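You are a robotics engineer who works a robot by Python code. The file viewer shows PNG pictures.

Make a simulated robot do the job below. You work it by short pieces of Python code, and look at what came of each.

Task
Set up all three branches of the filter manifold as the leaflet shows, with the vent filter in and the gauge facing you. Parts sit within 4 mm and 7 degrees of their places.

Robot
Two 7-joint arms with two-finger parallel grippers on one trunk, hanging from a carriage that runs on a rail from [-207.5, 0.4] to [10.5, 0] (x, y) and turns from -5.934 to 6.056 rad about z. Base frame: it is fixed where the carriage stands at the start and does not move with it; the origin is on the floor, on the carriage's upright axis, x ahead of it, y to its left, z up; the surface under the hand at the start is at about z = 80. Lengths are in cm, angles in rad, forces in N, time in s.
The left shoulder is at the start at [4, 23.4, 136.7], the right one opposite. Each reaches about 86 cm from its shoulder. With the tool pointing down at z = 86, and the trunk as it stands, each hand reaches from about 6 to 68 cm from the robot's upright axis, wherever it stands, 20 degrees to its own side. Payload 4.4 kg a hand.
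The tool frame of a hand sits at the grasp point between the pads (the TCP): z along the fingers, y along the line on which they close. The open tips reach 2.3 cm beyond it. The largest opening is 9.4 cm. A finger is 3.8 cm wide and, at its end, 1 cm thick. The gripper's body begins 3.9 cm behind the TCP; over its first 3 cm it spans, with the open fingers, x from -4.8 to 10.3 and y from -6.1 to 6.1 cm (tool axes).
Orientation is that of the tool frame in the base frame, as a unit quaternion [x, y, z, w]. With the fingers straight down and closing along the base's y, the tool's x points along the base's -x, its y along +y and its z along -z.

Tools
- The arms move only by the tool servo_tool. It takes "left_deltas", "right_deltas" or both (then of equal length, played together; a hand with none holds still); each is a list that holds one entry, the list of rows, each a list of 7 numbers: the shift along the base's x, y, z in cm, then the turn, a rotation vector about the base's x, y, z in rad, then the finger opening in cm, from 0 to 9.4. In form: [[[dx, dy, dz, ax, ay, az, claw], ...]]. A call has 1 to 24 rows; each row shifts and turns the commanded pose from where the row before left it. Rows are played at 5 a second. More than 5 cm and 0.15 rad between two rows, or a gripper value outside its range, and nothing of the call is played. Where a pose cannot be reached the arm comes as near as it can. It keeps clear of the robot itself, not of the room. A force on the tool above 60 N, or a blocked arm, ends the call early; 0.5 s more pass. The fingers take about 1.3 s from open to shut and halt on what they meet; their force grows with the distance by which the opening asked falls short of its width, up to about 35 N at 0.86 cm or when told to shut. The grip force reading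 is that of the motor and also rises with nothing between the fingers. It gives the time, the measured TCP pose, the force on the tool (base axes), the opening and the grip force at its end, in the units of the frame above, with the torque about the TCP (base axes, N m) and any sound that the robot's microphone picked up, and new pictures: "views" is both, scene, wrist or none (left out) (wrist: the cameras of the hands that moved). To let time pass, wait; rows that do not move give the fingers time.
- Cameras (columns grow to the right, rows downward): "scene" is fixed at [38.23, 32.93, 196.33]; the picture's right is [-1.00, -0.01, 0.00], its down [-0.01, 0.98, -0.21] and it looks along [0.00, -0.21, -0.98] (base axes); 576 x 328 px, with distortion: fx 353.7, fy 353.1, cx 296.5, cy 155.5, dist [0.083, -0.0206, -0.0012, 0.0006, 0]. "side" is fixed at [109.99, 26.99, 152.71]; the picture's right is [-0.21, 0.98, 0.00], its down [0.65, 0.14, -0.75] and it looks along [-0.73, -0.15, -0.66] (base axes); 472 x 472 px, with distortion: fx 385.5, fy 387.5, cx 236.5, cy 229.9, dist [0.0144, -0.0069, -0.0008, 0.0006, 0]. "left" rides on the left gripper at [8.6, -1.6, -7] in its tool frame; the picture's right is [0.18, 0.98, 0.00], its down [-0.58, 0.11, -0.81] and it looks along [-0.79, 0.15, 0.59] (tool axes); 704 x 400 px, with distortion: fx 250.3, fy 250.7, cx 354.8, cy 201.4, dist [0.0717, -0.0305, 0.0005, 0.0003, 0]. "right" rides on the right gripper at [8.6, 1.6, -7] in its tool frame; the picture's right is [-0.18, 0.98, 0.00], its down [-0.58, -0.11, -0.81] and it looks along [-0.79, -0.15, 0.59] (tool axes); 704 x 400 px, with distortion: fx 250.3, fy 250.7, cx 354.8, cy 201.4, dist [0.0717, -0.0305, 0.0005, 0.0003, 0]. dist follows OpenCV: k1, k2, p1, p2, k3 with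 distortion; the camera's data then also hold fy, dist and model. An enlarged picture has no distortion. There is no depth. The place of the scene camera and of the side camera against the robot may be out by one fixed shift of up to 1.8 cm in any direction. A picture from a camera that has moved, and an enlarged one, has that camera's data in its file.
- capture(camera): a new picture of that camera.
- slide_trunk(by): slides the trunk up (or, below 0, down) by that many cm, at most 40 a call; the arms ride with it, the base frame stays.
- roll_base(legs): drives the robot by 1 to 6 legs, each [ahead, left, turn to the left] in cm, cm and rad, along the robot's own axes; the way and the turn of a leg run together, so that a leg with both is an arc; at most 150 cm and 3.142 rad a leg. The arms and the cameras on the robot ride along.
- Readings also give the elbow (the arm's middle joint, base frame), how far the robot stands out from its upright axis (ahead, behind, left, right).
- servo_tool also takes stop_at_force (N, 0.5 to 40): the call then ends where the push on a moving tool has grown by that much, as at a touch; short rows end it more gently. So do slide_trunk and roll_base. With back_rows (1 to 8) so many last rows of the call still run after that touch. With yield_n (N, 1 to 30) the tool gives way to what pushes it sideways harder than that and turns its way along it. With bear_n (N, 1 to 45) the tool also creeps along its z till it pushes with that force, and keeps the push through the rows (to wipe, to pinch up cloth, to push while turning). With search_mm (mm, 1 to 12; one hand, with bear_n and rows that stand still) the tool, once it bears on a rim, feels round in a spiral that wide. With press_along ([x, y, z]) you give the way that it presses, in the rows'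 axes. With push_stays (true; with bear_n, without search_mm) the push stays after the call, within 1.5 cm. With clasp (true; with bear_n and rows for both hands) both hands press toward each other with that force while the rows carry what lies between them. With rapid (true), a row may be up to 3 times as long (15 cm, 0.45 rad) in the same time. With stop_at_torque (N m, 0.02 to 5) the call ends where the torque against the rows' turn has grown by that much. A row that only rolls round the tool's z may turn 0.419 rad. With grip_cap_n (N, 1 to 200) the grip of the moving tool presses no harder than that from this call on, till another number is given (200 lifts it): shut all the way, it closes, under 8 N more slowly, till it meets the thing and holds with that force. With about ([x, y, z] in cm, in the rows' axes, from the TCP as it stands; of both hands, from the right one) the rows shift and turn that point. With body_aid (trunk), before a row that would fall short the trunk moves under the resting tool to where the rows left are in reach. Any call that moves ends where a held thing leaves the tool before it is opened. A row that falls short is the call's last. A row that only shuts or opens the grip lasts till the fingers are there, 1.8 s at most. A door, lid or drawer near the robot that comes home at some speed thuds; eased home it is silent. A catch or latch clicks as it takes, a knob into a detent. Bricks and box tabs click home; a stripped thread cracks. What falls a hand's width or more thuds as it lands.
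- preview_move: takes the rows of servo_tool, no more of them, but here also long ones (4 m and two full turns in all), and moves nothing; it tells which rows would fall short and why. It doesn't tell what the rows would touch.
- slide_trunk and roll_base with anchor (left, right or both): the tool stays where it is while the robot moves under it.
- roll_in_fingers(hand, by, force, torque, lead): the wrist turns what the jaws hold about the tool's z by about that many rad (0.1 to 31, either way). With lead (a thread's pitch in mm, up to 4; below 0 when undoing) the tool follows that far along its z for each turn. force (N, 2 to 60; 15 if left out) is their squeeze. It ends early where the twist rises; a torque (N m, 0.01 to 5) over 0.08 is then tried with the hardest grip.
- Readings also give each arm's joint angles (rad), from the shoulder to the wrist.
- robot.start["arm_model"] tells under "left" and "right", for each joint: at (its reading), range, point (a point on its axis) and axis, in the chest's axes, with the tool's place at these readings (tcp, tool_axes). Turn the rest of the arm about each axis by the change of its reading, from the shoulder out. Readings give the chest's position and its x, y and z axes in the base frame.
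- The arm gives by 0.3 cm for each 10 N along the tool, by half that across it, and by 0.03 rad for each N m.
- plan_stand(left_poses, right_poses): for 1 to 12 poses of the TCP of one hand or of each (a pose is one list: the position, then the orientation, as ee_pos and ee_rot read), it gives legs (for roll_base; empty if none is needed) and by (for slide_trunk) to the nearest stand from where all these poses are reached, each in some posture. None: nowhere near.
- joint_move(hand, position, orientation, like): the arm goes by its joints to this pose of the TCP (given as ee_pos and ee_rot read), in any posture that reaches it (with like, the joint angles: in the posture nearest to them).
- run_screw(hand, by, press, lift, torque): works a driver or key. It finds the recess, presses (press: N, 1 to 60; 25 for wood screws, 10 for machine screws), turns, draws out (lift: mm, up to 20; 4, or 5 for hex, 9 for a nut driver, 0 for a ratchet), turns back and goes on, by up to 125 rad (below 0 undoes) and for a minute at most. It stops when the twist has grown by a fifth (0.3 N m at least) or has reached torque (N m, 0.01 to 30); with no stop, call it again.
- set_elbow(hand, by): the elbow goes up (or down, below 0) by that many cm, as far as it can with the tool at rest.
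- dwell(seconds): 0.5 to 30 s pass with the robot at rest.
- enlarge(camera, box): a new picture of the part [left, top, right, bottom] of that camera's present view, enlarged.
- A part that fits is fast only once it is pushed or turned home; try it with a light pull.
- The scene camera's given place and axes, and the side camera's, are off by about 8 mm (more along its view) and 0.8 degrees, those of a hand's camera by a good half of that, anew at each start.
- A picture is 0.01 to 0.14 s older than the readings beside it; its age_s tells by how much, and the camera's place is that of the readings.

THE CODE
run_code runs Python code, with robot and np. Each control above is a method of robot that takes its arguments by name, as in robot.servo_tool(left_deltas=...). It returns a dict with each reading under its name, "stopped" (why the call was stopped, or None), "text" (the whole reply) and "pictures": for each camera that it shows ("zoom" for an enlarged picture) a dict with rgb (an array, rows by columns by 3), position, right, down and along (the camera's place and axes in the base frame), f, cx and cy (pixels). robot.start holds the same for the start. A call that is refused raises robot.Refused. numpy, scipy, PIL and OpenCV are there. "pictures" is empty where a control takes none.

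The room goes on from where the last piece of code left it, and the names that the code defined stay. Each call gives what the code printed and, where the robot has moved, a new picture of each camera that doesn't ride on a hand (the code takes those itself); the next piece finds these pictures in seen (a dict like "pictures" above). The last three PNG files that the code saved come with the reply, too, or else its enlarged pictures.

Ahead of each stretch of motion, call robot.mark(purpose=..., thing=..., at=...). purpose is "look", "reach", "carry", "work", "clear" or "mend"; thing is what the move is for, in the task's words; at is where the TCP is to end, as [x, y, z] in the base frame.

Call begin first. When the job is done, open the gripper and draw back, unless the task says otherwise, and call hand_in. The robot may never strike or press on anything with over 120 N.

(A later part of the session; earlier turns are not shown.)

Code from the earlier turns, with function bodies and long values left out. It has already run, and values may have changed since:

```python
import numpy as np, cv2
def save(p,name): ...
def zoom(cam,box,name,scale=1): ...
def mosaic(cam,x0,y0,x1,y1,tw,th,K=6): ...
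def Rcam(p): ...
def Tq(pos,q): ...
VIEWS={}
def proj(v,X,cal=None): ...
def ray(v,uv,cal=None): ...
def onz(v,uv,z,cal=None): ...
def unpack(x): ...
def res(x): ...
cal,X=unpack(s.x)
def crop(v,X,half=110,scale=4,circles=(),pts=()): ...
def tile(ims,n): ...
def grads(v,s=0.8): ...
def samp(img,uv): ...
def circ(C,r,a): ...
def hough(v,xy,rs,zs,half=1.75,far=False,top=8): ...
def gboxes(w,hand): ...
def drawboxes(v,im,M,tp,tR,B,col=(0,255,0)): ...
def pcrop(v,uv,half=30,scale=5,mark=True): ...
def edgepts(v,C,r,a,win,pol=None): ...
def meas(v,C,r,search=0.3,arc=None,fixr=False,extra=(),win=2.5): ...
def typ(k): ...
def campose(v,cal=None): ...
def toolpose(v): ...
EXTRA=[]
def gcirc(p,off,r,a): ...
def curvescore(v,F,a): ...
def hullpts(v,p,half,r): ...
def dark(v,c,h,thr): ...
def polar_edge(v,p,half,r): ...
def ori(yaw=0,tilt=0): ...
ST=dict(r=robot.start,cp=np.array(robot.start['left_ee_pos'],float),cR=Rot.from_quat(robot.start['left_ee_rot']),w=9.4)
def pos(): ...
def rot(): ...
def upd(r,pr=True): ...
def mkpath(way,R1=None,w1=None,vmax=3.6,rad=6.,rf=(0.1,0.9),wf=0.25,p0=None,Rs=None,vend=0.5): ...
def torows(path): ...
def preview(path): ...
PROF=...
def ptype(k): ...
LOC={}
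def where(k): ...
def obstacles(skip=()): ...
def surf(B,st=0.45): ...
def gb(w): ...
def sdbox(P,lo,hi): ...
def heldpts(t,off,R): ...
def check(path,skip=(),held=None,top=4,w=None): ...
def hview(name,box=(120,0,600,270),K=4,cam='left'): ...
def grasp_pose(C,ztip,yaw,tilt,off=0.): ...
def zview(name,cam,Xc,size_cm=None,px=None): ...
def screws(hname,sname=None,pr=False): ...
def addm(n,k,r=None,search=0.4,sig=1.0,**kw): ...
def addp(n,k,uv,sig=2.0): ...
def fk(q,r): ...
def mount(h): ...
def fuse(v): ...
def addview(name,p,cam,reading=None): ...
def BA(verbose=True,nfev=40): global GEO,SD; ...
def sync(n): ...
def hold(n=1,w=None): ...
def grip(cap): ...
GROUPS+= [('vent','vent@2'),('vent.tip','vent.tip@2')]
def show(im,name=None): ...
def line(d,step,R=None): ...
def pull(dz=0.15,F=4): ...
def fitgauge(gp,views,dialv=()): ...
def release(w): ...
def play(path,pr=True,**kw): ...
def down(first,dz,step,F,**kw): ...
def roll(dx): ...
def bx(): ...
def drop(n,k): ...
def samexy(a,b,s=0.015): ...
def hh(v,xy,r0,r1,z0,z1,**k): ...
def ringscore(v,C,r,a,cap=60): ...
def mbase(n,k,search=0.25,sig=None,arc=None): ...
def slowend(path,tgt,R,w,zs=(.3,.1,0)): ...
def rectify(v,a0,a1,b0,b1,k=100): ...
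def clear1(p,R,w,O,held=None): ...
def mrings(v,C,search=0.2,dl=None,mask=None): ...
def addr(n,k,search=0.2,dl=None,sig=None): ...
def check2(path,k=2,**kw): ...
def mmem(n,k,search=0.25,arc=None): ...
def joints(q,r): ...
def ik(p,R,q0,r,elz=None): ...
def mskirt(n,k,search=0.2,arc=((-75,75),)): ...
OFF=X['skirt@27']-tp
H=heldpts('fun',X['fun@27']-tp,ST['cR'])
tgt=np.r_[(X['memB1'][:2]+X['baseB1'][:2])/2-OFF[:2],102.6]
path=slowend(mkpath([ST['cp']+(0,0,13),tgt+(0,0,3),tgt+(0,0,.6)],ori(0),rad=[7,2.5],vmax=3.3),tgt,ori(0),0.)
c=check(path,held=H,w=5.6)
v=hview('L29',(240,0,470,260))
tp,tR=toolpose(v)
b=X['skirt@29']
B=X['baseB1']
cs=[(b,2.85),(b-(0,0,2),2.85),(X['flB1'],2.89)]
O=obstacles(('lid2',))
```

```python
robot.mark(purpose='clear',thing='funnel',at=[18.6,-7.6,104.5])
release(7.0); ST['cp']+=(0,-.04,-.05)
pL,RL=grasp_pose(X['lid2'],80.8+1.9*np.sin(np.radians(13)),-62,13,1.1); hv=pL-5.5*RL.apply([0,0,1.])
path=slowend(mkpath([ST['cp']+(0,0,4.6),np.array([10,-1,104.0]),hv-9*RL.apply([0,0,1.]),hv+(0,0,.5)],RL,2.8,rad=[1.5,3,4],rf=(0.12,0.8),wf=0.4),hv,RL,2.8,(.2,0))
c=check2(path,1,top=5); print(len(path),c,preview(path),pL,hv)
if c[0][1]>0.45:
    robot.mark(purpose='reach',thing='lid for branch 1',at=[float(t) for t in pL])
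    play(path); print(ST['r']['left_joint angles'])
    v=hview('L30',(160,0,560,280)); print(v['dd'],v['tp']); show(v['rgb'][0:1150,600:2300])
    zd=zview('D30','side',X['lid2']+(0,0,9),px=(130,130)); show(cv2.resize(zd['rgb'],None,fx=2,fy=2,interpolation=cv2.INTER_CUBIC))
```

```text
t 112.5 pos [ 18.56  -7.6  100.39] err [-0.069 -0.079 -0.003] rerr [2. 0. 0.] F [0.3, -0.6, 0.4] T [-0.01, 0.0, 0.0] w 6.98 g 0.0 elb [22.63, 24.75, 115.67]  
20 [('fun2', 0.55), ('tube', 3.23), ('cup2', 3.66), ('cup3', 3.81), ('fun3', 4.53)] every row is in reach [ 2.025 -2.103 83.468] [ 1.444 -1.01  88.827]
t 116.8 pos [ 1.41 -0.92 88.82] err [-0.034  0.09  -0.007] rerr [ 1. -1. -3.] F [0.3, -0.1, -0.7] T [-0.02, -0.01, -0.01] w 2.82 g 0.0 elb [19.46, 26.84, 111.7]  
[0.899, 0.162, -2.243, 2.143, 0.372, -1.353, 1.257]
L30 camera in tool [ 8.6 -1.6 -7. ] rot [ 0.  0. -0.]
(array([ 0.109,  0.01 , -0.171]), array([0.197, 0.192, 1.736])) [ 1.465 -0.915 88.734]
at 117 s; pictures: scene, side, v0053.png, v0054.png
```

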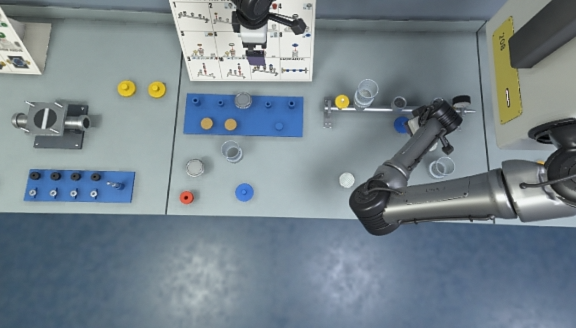

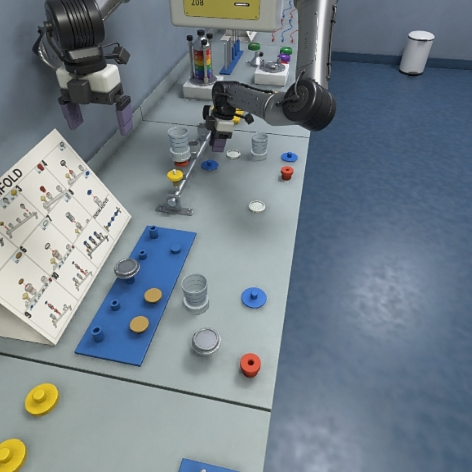

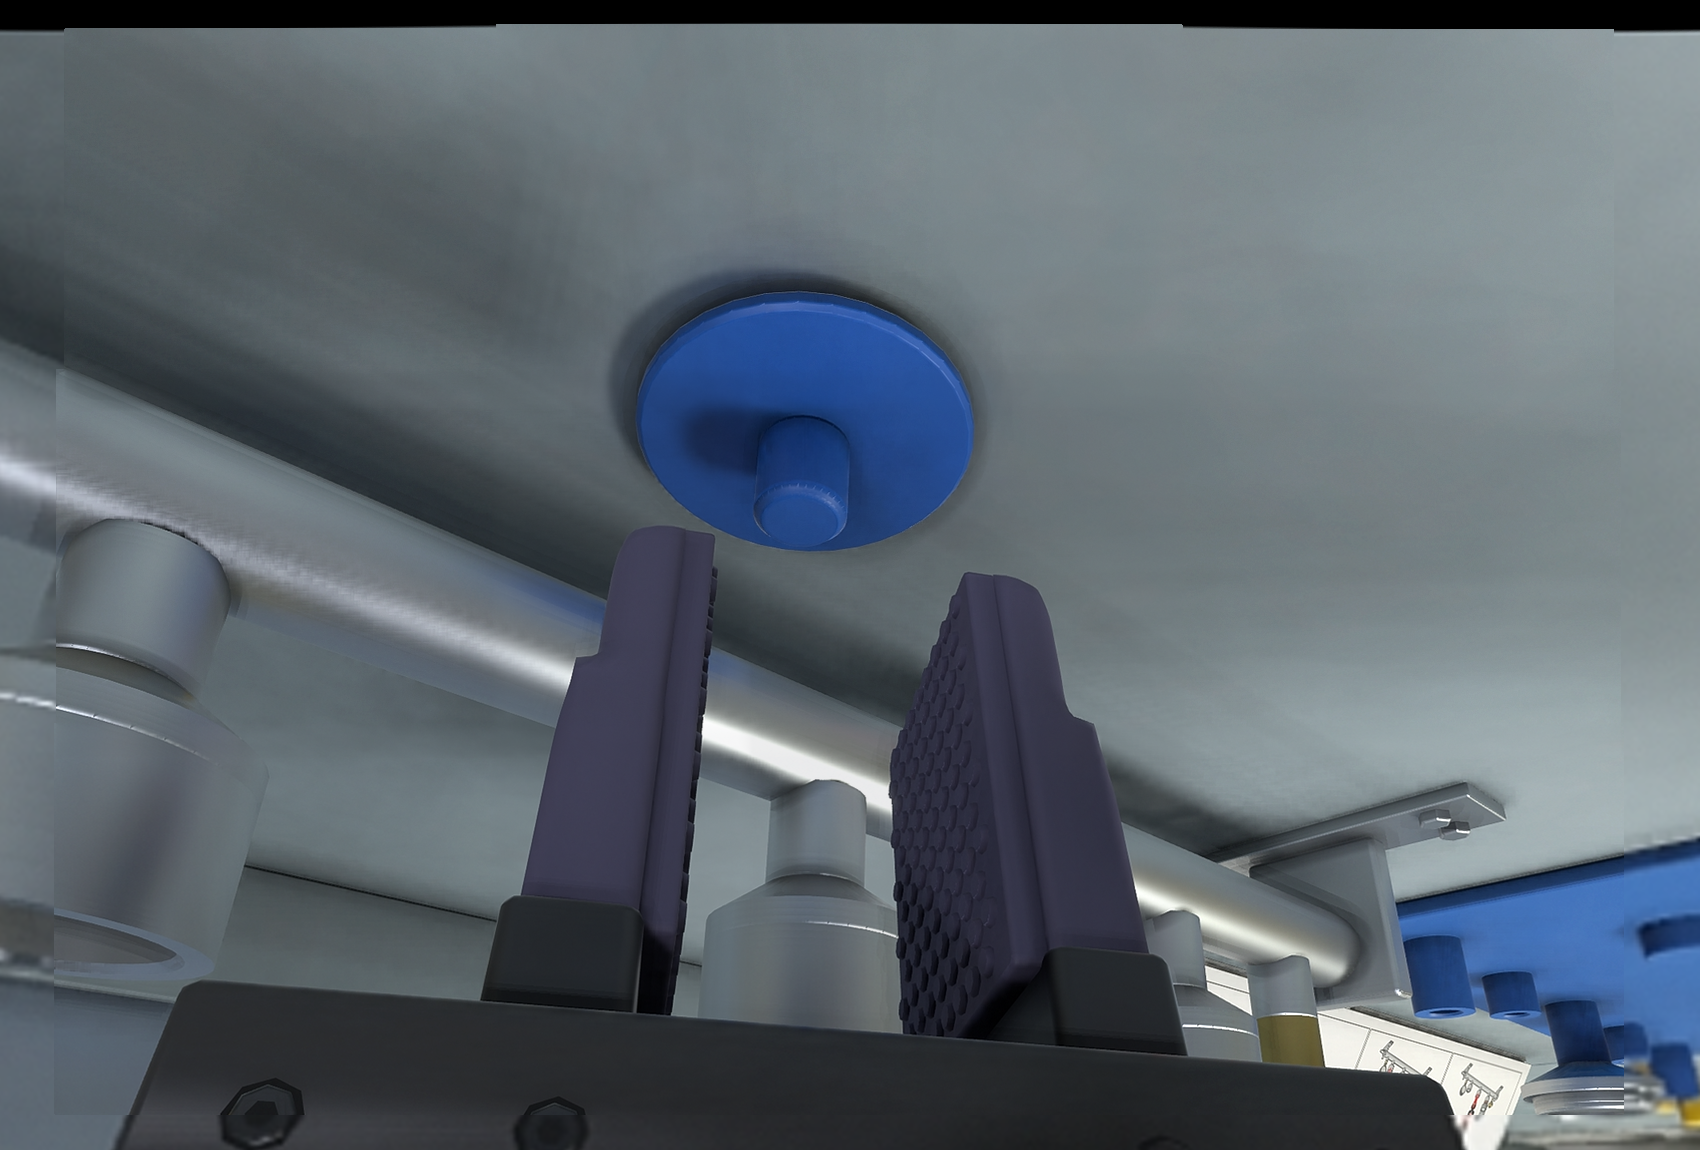

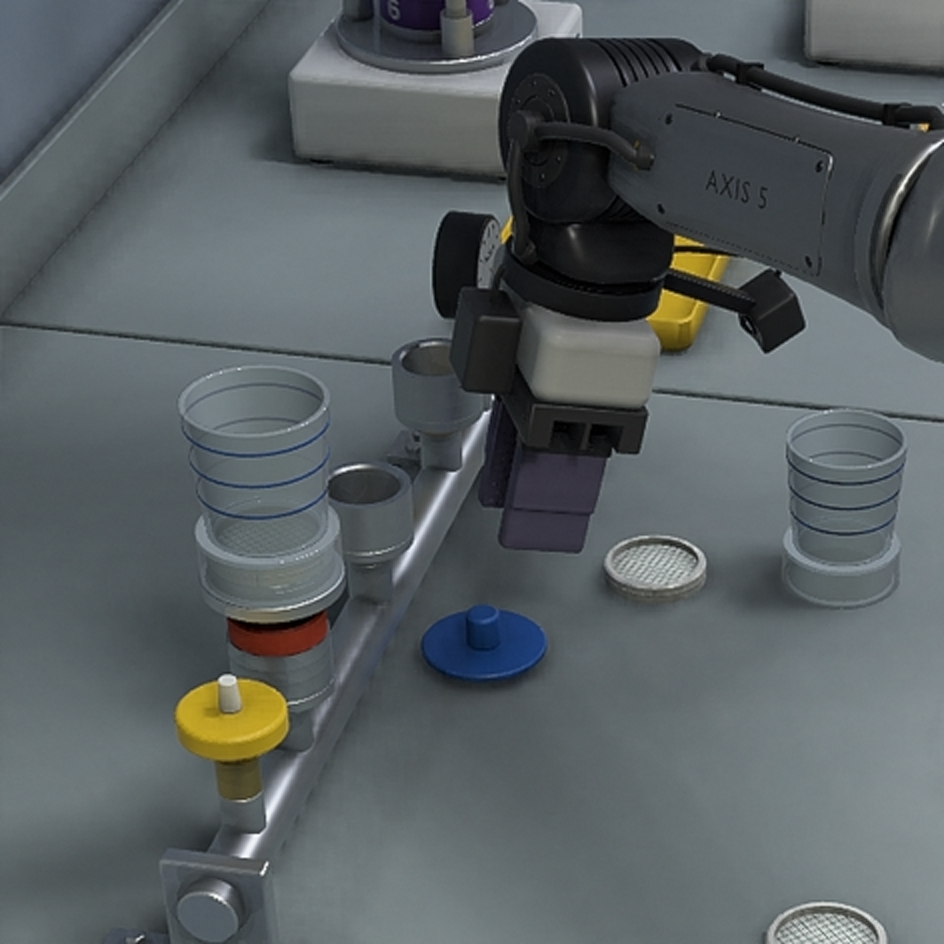

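```python
v=VIEWS['L30']; zview('D30f','side',LOC['fun2']); zview('S30f','scene',LOC['fun2'])
X['funB1']=LOC['fun2'].copy(); LOC['funB1']=None
ims=[addm('L30','lid2',2.95,0.25,sig=2.5),addm('D30f','funB1',2.64,0.2,sig=.8),addm('S30f','funB1',2.64,0.2,sig=.8)]; addp('L30','sock5',(1438+600,1012),3); addp('L30','sock4',(1513+600,1014),3)
BA(False); print(toolpose(v)[0],ST['cp'],X['lid2'],X['funB1'],X['funB1']-X['baseB1']); show(tile(ims,3))
print(hh(v,X['lid2'][:2],0.5,3.1,79.9,82.6,half=1.3,top=10),hh(v,X['lid2'][:2],0.5,3.1,80,82.6,half=1.3,top=5,far=True))
pL,RL=grasp_pose(X['lid2'],80.85+1.9*np.sin(np.radians(13)),-62,13,1.1)
ax=-RL.apply([0,0,1.]); path=mkpath([pL+.25*ax],RL,2.4,vmax=1.0,wf=0)+[(pL+.08*ax,RL,2.4),(pL,RL,2.4)]; print(check(path,skip=('lid2',)),pL)
```

```text
L30 lid2 shift [ 0.056 -0.013] r 2.947 q 0.82
D30f funB1 shift [0.014 0.023] r 2.652 q 0.54
S30f funB1 shift [-0.005  0.007] r 2.642 q 0.96
L30 sock5 off [-5.898  1.476]
L30 sock4 off [-1.476  1.546]
[ 1.447 -0.896 88.73 ] [ 1.444 -1.01  88.827] [ 2.804 -3.521 80.603] [ 18.526  -7.593 100.69 ] [-0.009  0.009  6.652]
[(2.93, 80.35, 4.14), (2.96, 80.61, 3.95), (0.81, 80.69, 3.24), (0.84, 80.73, 3.23), (0.6, 80.47, 3.2), (0.63, 80.51, 3.2), (0.5, 80.37, 3.15), (0.71, 80.58, 3.13), (2.77, 80.36, 3.01), (2.85, 80.68, 2.88)] [(2.87, 80.67, 4.21), (0.8, 82.16, 2.88), (0.64, 82.4, 2.84), (0.54, 82.48, 2.7), (0.75, 82.15, 2.37)]
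[('cup2', 1.15), ('tube', 1.18), ('fun3', 1.38), ('cup3', 2.12)] [ 2.045 -2.092 83.518]
at 117 s; pictures: v0055.png
```

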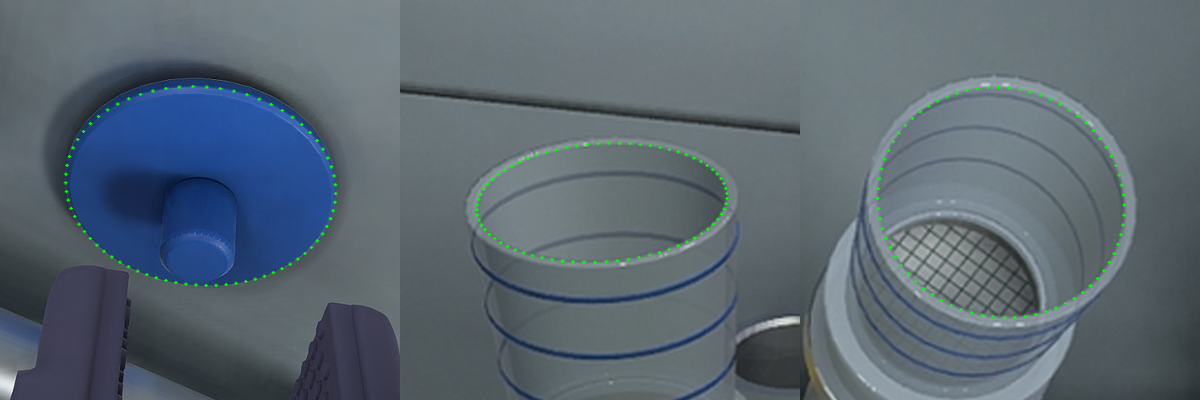

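```python
ST['cp']+=(0,.06,-.04)
path=mkpath([pL+.25*ax],RL,2.4,vmax=1.0,wf=0)+[(pL+.08*ax,RL,2.4),(pL,RL,2.4)]
r=play(path,stop_at_force=4)
if not r['stopped']:
    grip(20)
    v=hview('L31',(240,60,470,260)); print(v['dd'],v['tp']); zd=zview('D31','side',X['lid2']+(0,0,4))
    show(tile([v['rgb'][250:1000,950:1900],cv2.resize(zd['rgb'],None,fx=2,fy=2,interpolation=cv2.INTER_CUBIC)],2))
```

```text
t 120.0 pos [ 1.96 -2.13 83.53] err [-0.085 -0.038  0.012] rerr [ 1. -1. -3.] F [-0.2, -0.7, -0.2] T [0.01, 0.0, -0.01] w 2.43 g 0.1 elb [16.9, 27.61, 109.12]  
t 121.2 pos [ 1.96 -2.12 83.52] err [-0.085 -0.028  0.002] rerr [ 1. -1. -3.] F [-0.3, -0.1, 0.1] T [0.05, -0.02, 0.04] w 1.48 g 20.5 elb [16.9, 27.61, 109.12]  
L31 camera in tool [ 8.6 -1.6 -7. ] rot [ 0.  0. -0.]
(array([ 0.08 ,  0.102, -0.156]), array([-1.057, -0.655,  1.341])) [ 2.    -2.069 83.442]
at 121 s; pictures: scene, side, v0056.png
```

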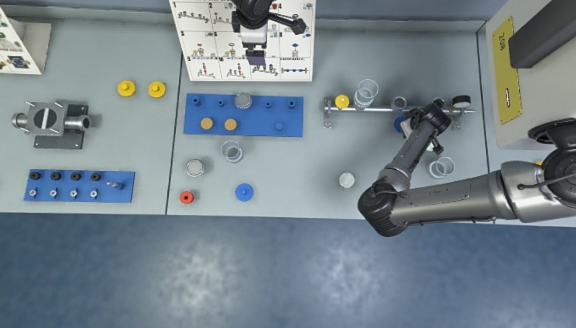

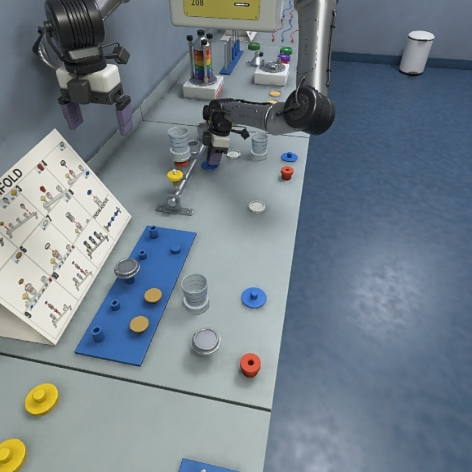

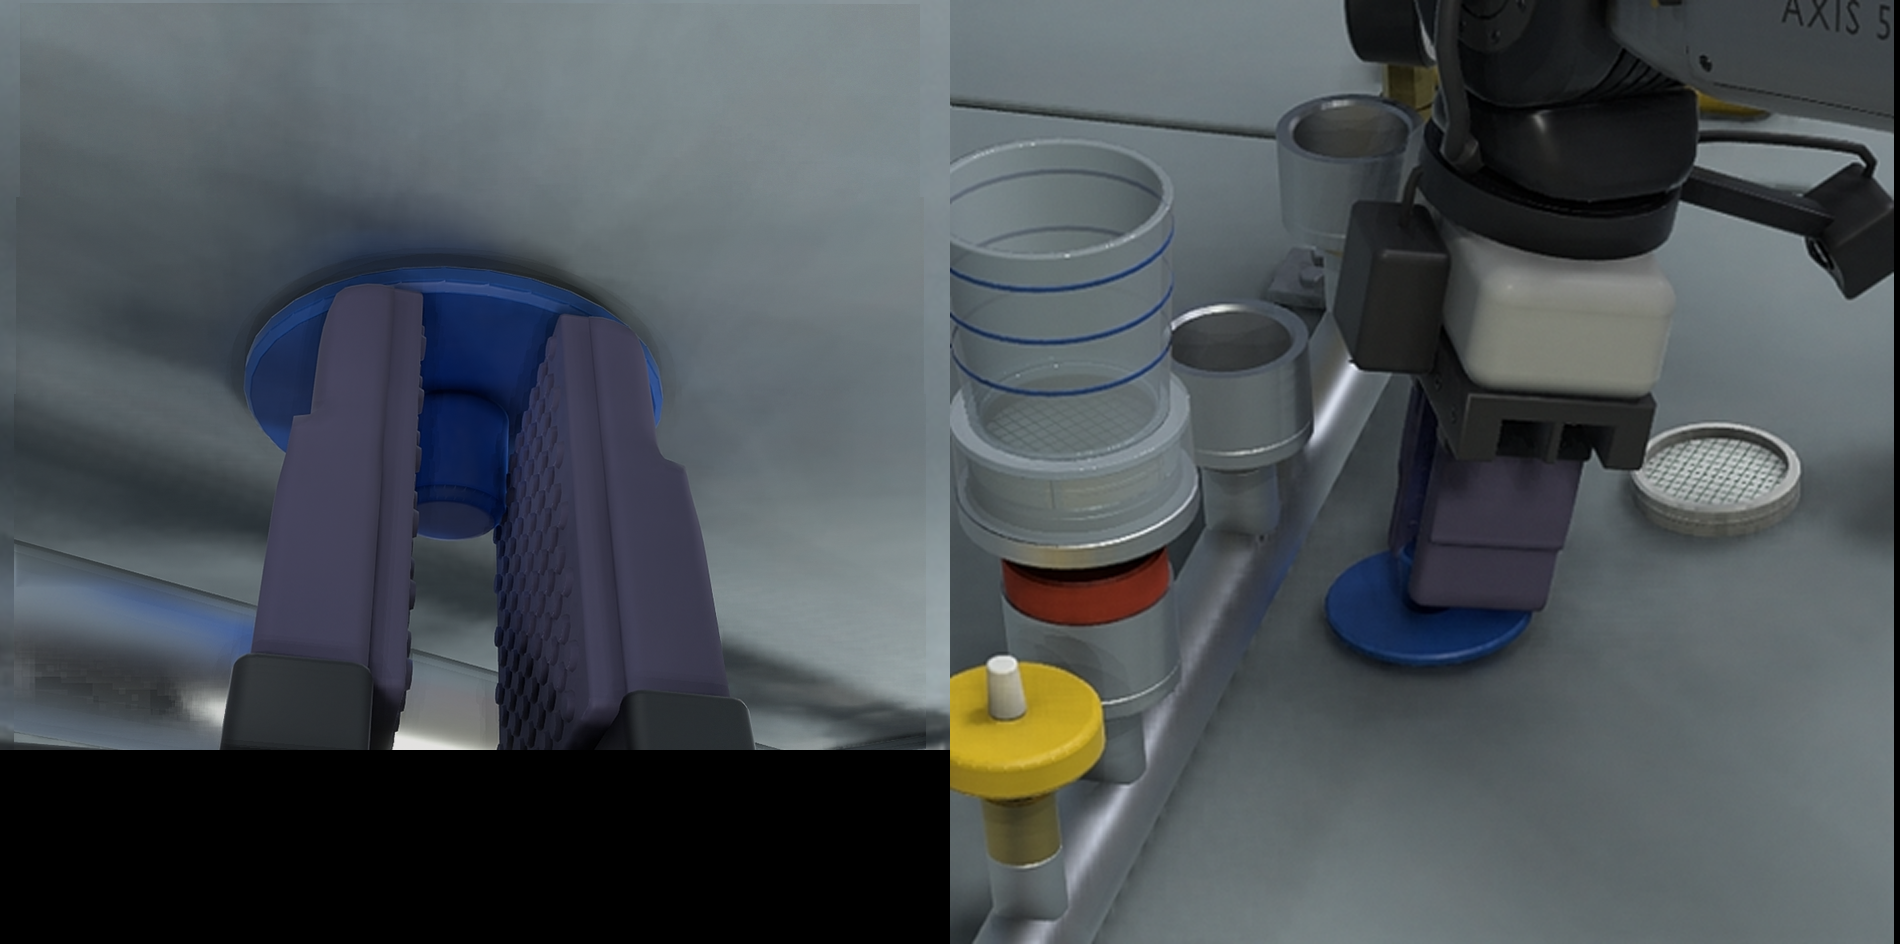

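```python
def mlid(n,k,search=0.2,arc=((-80,80),)):
    v=VIEWS[n]; return addm(n,k,2.96,search,sig=2 if 'tp' in v else 0.8,arc=list(arc),fixr=True,extra=[(-.26,2.94)],win=1.5)
X['lid@31']=X['lid2'].copy(); GROUPS.append(('lid2','lid@31'))
ims=[mlid('L31','lid@31',arc=[(-110,-35),(-12,10),(50,90)]),mlid('D31','lid@31',.12,arc=[(-110,50)])]
BA(False); tp,tR=toolpose(VIEWS['L31']); LT=tR.T@(X['lid@31']-tp); print(tp,ST['cp'],X['lid@31'],LT); show(tile(ims,2))
LOC['lid2']=None; H=heldpts('lid',X['lid@31']-tp,ST['cR'])
R1=ori(0,13); tgt=X['funB1']+(0,0,.03+.6+.6)-R1.apply(LT)
path=slowend(mkpath([ST['cp']+(-.5,1.8,2.2),np.array([2,2,99.]),tgt+(-3,1.5,2.6),tgt+(0,0,2),tgt+(0,0,.6)],R1,rad=[1.2,7,3,1.2],rf=(0.3,0.9),vmax=3.2),tgt,R1,0.)
c=check(path,held=H,w=1.5,top=5); print(len(path),c,check2(path,1,held=H,w=1.5),preview(path),tgt)
```

```text
L31 lid@31 shift [-0.048  0.008] r 2.96 q 0.51
D31 lid@31 shift [-0.048 -0.005] r 2.96 q 0.93
[ 1.999 -2.073 83.446] [ 2.045 -2.092 83.518] [ 2.759 -3.523 80.602] [-0.955 -0.008  3.139]
22 [('fun2', 0.58), ('fun3', 0.74), ('cup2', 1.48), ('tube', 1.59), ('cup3', 2.2)] [('fun2', 0.58), ('fun3', 0.74), ('tube', 1.59), ('cup2', 2.28)] every row is in reach [ 16.889  -7.585 104.763]
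at 121 s; pictures: scene, side, v0057.png
```

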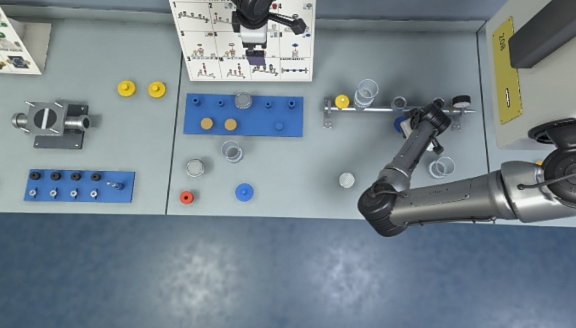

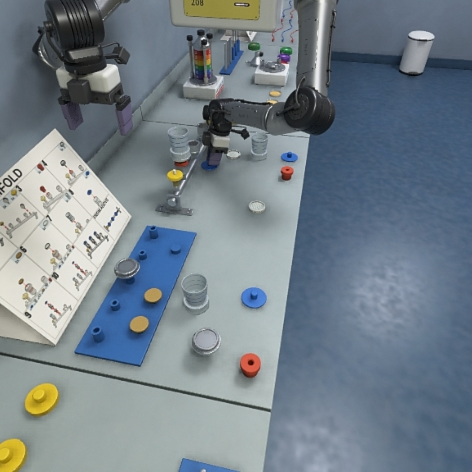

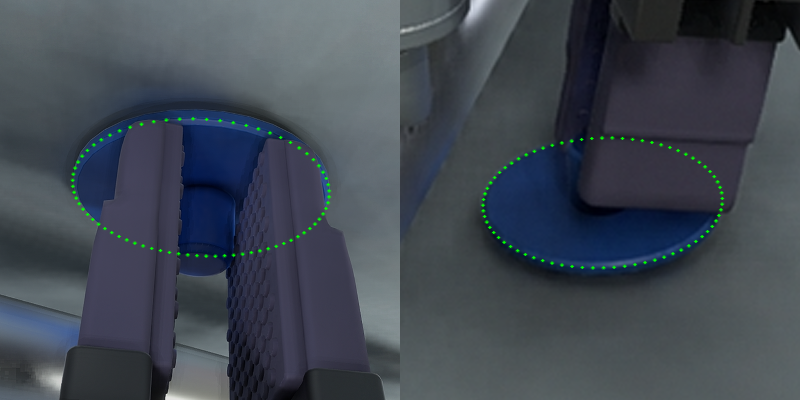

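```python
path=slowend(mkpath([ST['cp']+(0,1.0,2.4),np.array([2.5,1,99.]),tgt+(-3,1.5,2.6),tgt+(0,0,2),tgt+(0,0,.6)],R1,rad=[1.2,7,3,1.2],rf=(0.3,0.9),vmax=3.2),tgt,R1,0.)
c=check(path,held=H,w=1.5,top=5); print(len(path),c,preview(path))
if c[0][1]>0.5 and c[1][1]>0.9:
    robot.mark(purpose='carry',thing='lid onto the funnel of branch 1',at=[float(tgt[0]),float(tgt[1]),103.9])
    play(path)
    v=hview('L32',(240,30,470,260)); print(v['dd'],v['tp']); screws('L32'); zd=zview('D32','side',X['funB1'])
    show(tile([v['rgb'][150:1000,950:1900],cv2.resize(zd['rgb'],None,fx=2,fy=2,interpolation=cv2.INTER_CUBIC)],2))
```

```text
22 [('fun2', 0.58), ('tube', 0.93), ('fun3', 1.3), ('cup2', 1.32), ('cup3', 2.22)] every row is in reach
t 125.9 pos [ 16.85  -7.81 104.68] err [-0.039 -0.225 -0.083] rerr [ 3. -4. -6.] F [0.3, 0.2, -0.5] T [0.03, -0.01, 0.0] w 1.5 g 20.6 elb [25.7, 22.55, 121.15]  
L32 camera in tool [ 8.6 -1.6 -7. ] rot [ 0.  0. -0.]
(array([0.003, 0.195, 0.049]), array([ 2.038, -1.06 ,  1.892])) [ 16.852  -7.713 104.704]
screw -2 [0.5 2. ] 2.81
screw 1 [0.25 1.75] 3.12
screw 2 [0.25 2.  ] 3.28
at 126 s; pictures: scene, side, v0058.png
```

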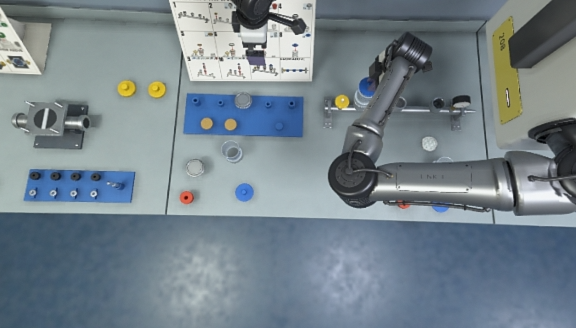

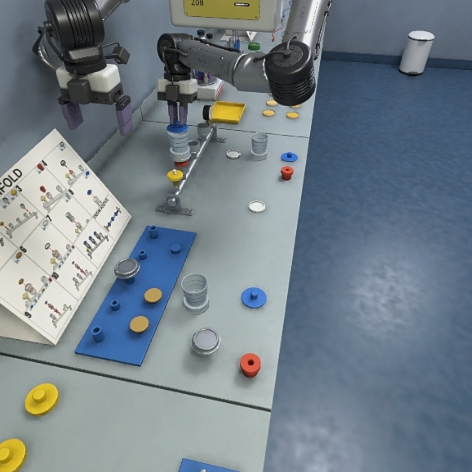

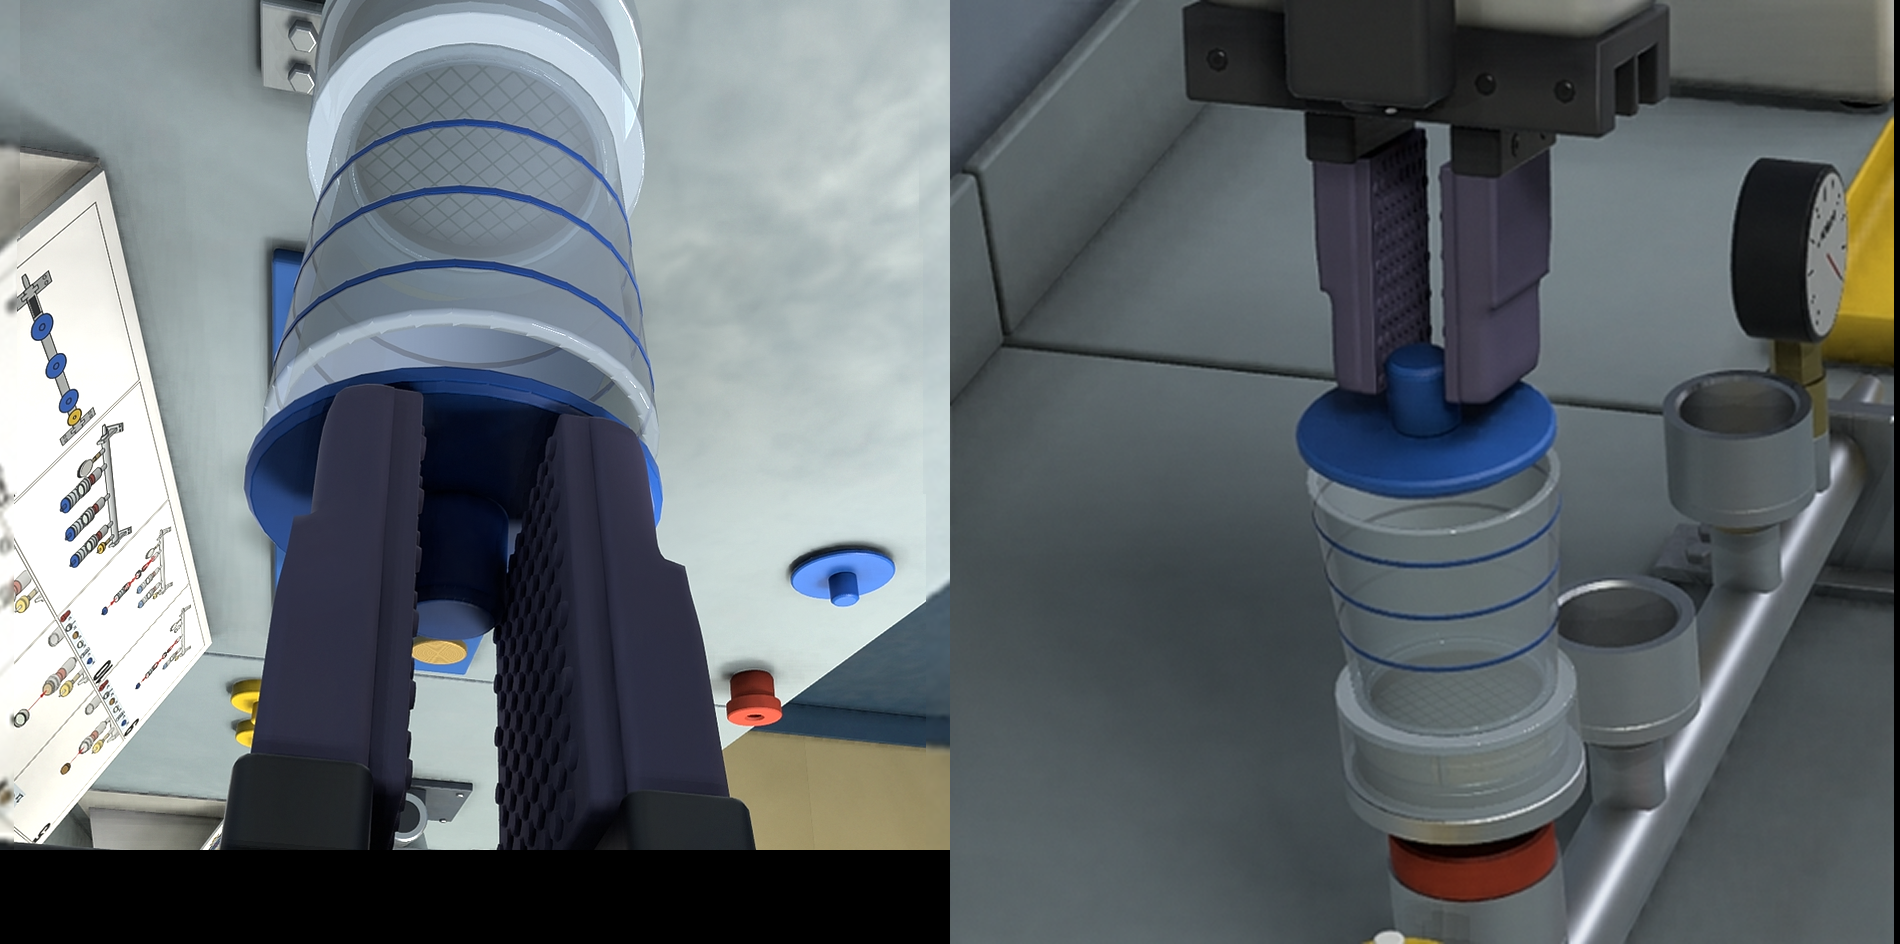

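```python
X['lid@32']=v['tp']+v['tR']@LT; zview('S32','scene',X['funB1'])
ims=[mlid('L32','lid@32',arc=[(-110,-35),(-12,10),(50,90)]),mlid('D32','lid@32',.15,arc=[(-130,120)]),addm('L32','funB1',2.64,0.2,arc=[(-50,50)],fixr=True,extra=[(-.04,2.87)],sig=2),addm('L32','stop1',sig=2),addm('L32','lid1',sig=2)]
BA(False); tp,tR=toolpose(v); b=X['lid@32']; B=X['funB1']; print(tp,ST['cp'],tR.T@(b-tp),'funnel-lid',B-b)
cs=[(b,2.96),(B,2.64),(B,2.87)]
show(tile([crop(v,B+(0,0,.5),240,1.4,cs),crop(VIEWS['D32'],B+(0,0,.5),80,4.1,cs),crop(VIEWS['S32'],B+(0,0,.5),80,4.1,cs)],3)[:,:1990])
```

```text
L32 lid@32 shift [-0.025 -0.004] r 2.96 q 0.45
D32 lid@32 shift [-0.033  0.063] r 2.96 q 0.74
L32 funB1 shift [-0.023 -0.051] r 2.64 q 0.68
L32 stop1 shift [0.124 0.081] r 2.019 q 0.82
L32 lid1 shift [0.013 0.   ] r 2.947 q 0.72
[ 16.898  -7.68  104.652] [ 16.889  -7.585 104.763] [-0.862 -0.012  3.075] funnel-lid [ 0.063  0.076 -1.187]
at 126 s; pictures: v0059.png
```

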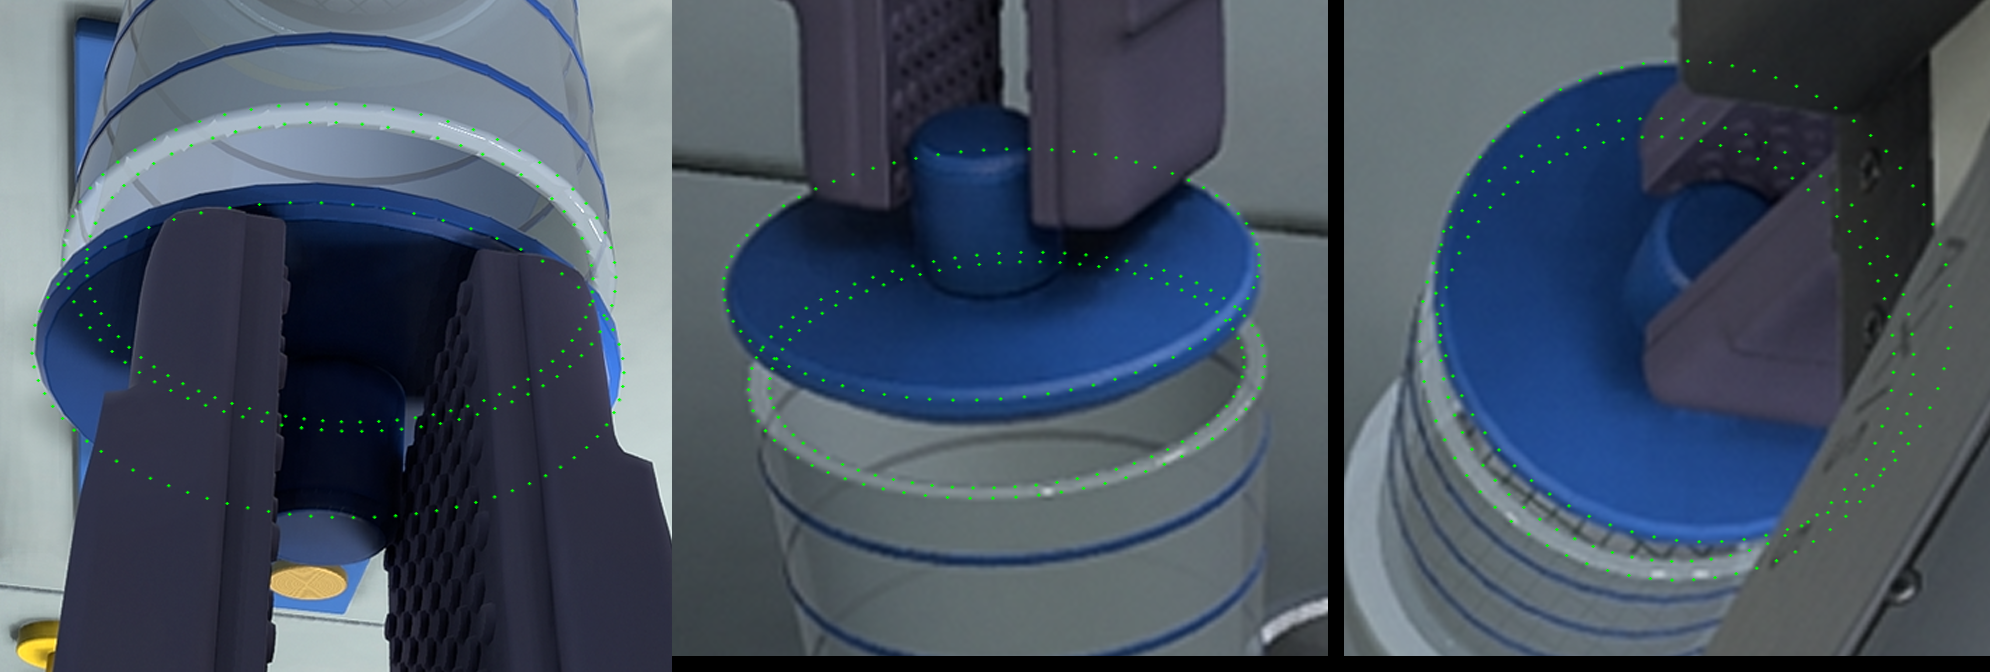

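```python
r=down(ST['cp']+(.05,.04,-.3),1.1,0.12,5)
v=hview('L33',(240,30,470,260)); print(v['dd'],v['tp']); screws('L33'); zd=zview('D33','side',X['funB1']); zview('S33','scene',X['funB1'])
X['lid@33']=v['tp']+v['tR']@LT
ims=[mlid('S33','lid@33',.15,arc=[(-110,10)]),mlid('D33','lid@33',.15,arc=[(-130,120)])]
BA(False); b=X['lid@33']; B=X['funB1']; print('lid-funnel',b-B)
cs=[(b,2.96),(B-(0,0,.04),2.87)]
show(tile([crop(v,B+(0,0,.5),240,1.4),crop(VIEWS['D33'],B+(0,0,.5),80,4.1,cs),crop(VIEWS['S33'],B+(0,0,.5),80,4.1,cs)],3)[:,:1990])
```

```text
t 128.6 pos [ 16.78  -7.64 103.82] err [-0.159 -0.095  0.001] rerr [ 3. -4. -6.] F [0.1, -1.0, 1.4] T [0.01, 0.01, -0.03] w 1.5 g 20.7 elb [26.01, 22.62, 120.6] STOP stopped in row 11 (left hand): the force on the tool changed by as much as was asked; the commanded pose now l 
L33 camera in tool [ 8.6 -1.6 -7. ] rot [ 0.  0. -0.]
(array([ 0.175,  0.139, -0.026]), array([ 0.629, -0.796,  0.066])) [ 16.868  -7.57  103.807]
screw -2 [-1.25  1.75] 2.94
screw 1 [-1.75  1.5 ] 3.12
screw 2 [-1.75  1.5 ] 3.15
S33 lid@33 shift [-0.073  0.004] r 2.96 q 1.0
D33 lid@33 shift [-0.008 -0.048] r 2.96 q 0.62
lid-funnel [-0.068 -0.018  0.256]
at 129 s; pictures: scene, side, v0060.png
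```

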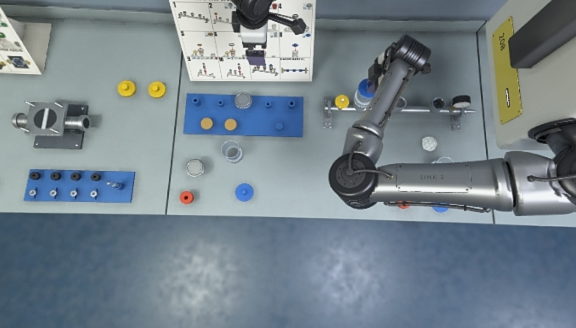

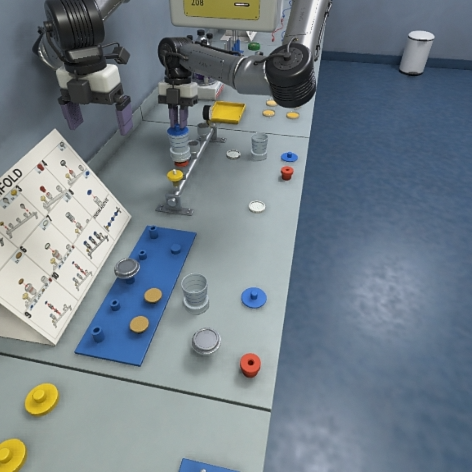

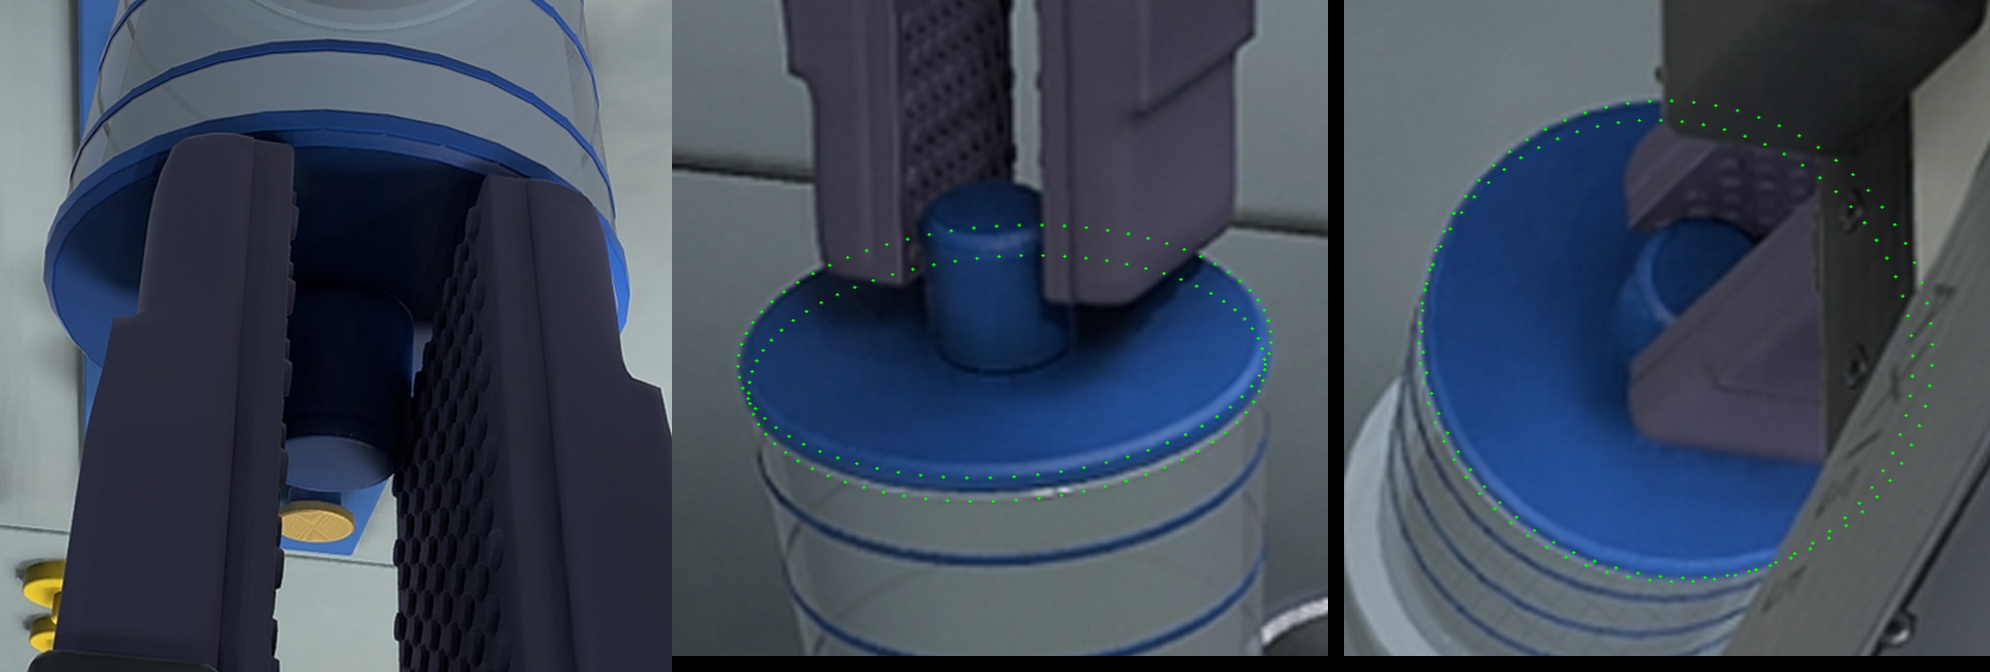

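```python
robot.mark(purpose='work',thing='press the lid home',at=[16.9,-7.55,103.8])
r=play(line((0,0,-.6),0.12),stop_at_force=12)
```

```text
t 130.3 pos [ 16.96  -7.76 103.78] err [ 0.021 -0.215 -0.001] rerr [ 1. -4. -6.] F [0.3, 0.1, 1.1] T [0.0, -0.04, -0.02] w 1.5 g 20.5 elb [25.74, 22.33, 120.68] STOP stopped in row 5 (left hand): the force on the tool changed by as much as was asked; the commanded pose now li
at 130 s; pictures: scene, side
```

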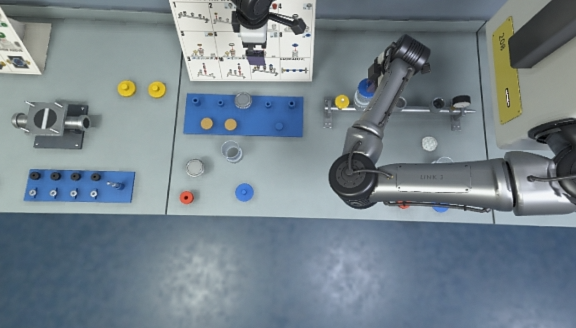

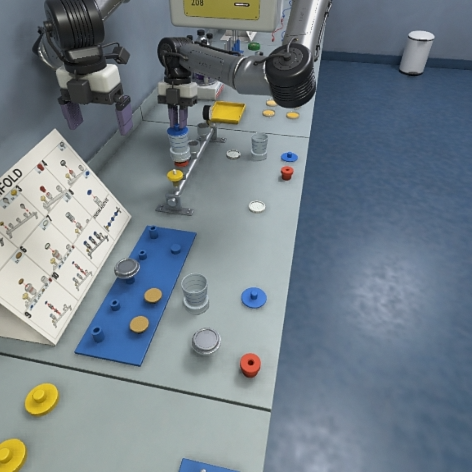

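```python
LOC['lid2']=X['funB1']+(0,0,.26)
print(X['stop3'],X['cup2'],bx())
tgt=np.r_[X['stop3'][:2],91.5]
sv=ST['w']; ST['w']=3.0
p=mkpath([ST['cp']+(-0.6,0,4.0),(11,6,106),np.r_[X['stop3'][:2],97],tgt],ori(0),5.2,rad=[2.5,6,4],rf=(.15,.85),wf=.3)
print(len(p)); print(check2(p,2)); print(check(p[:3],w=3.0)); print(preview(p))
for q in p: print(np.round(q[0],1),q[2])
ST['w']=sv
sc=robot.capture(camera='scene')['pictures']['scene']; sd=robot.capture(camera='side')['pictures']['side']
show(tile([cv2.resize(sc['rgb'],None,fx=1.6,fy=1.6),cv2.resize(sd['rgb'],None,fx=1.6,fy=1.6)],2))
```

```text
[ 4.216 22.836 83.18 ] [ 6.535 -7.563 90.395] -12.38
15
[('lid2', 2.43), ('fun2', 3.77), ('stop3', 6.05), ('mem2', 9.51)]
[('lid2', 0.65), ('fun2', 1.31), ('mem2', 7.06), ('fritC', 7.65)]
left hand would fall short: row 7, 8, 9, 10, 11 (row 7: joint 4 at its end (1 is at the shoulder); short by 0.8 cm and 0.0 rad; another posture of the arm reaches the last pose; with body_aid the robot looks for a place from which the rows are in reach)
[ 16.8  -7.5 104.6] 3.0
[ 16.4  -7.3 106.5] 3.0
[ 15.3  -4.8 107.4] 3.0
[ 14.   -1.6 107. ] 3.0
[ 12.7   1.7 106.5] 5.2
[ 11.4   4.9 105.8] 5.2
[ 10.2   8.  104.7] 5.2
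[  9.   11.  103.3] 5.2
[  7.8  13.9 101.8] 5.2
[  6.6  16.9 100.2] 5.2
[ 5.4 19.8 98.6] 5.2
[ 4.5 22.1 96.2] 5.2
[ 4.2 22.8 93.7] 5.2
[ 4.2 22.8 92.1] 5.2
[ 4.2 22.8 91.5] 5.2
at 130 s; pictures: scene, side, v0061.png
```

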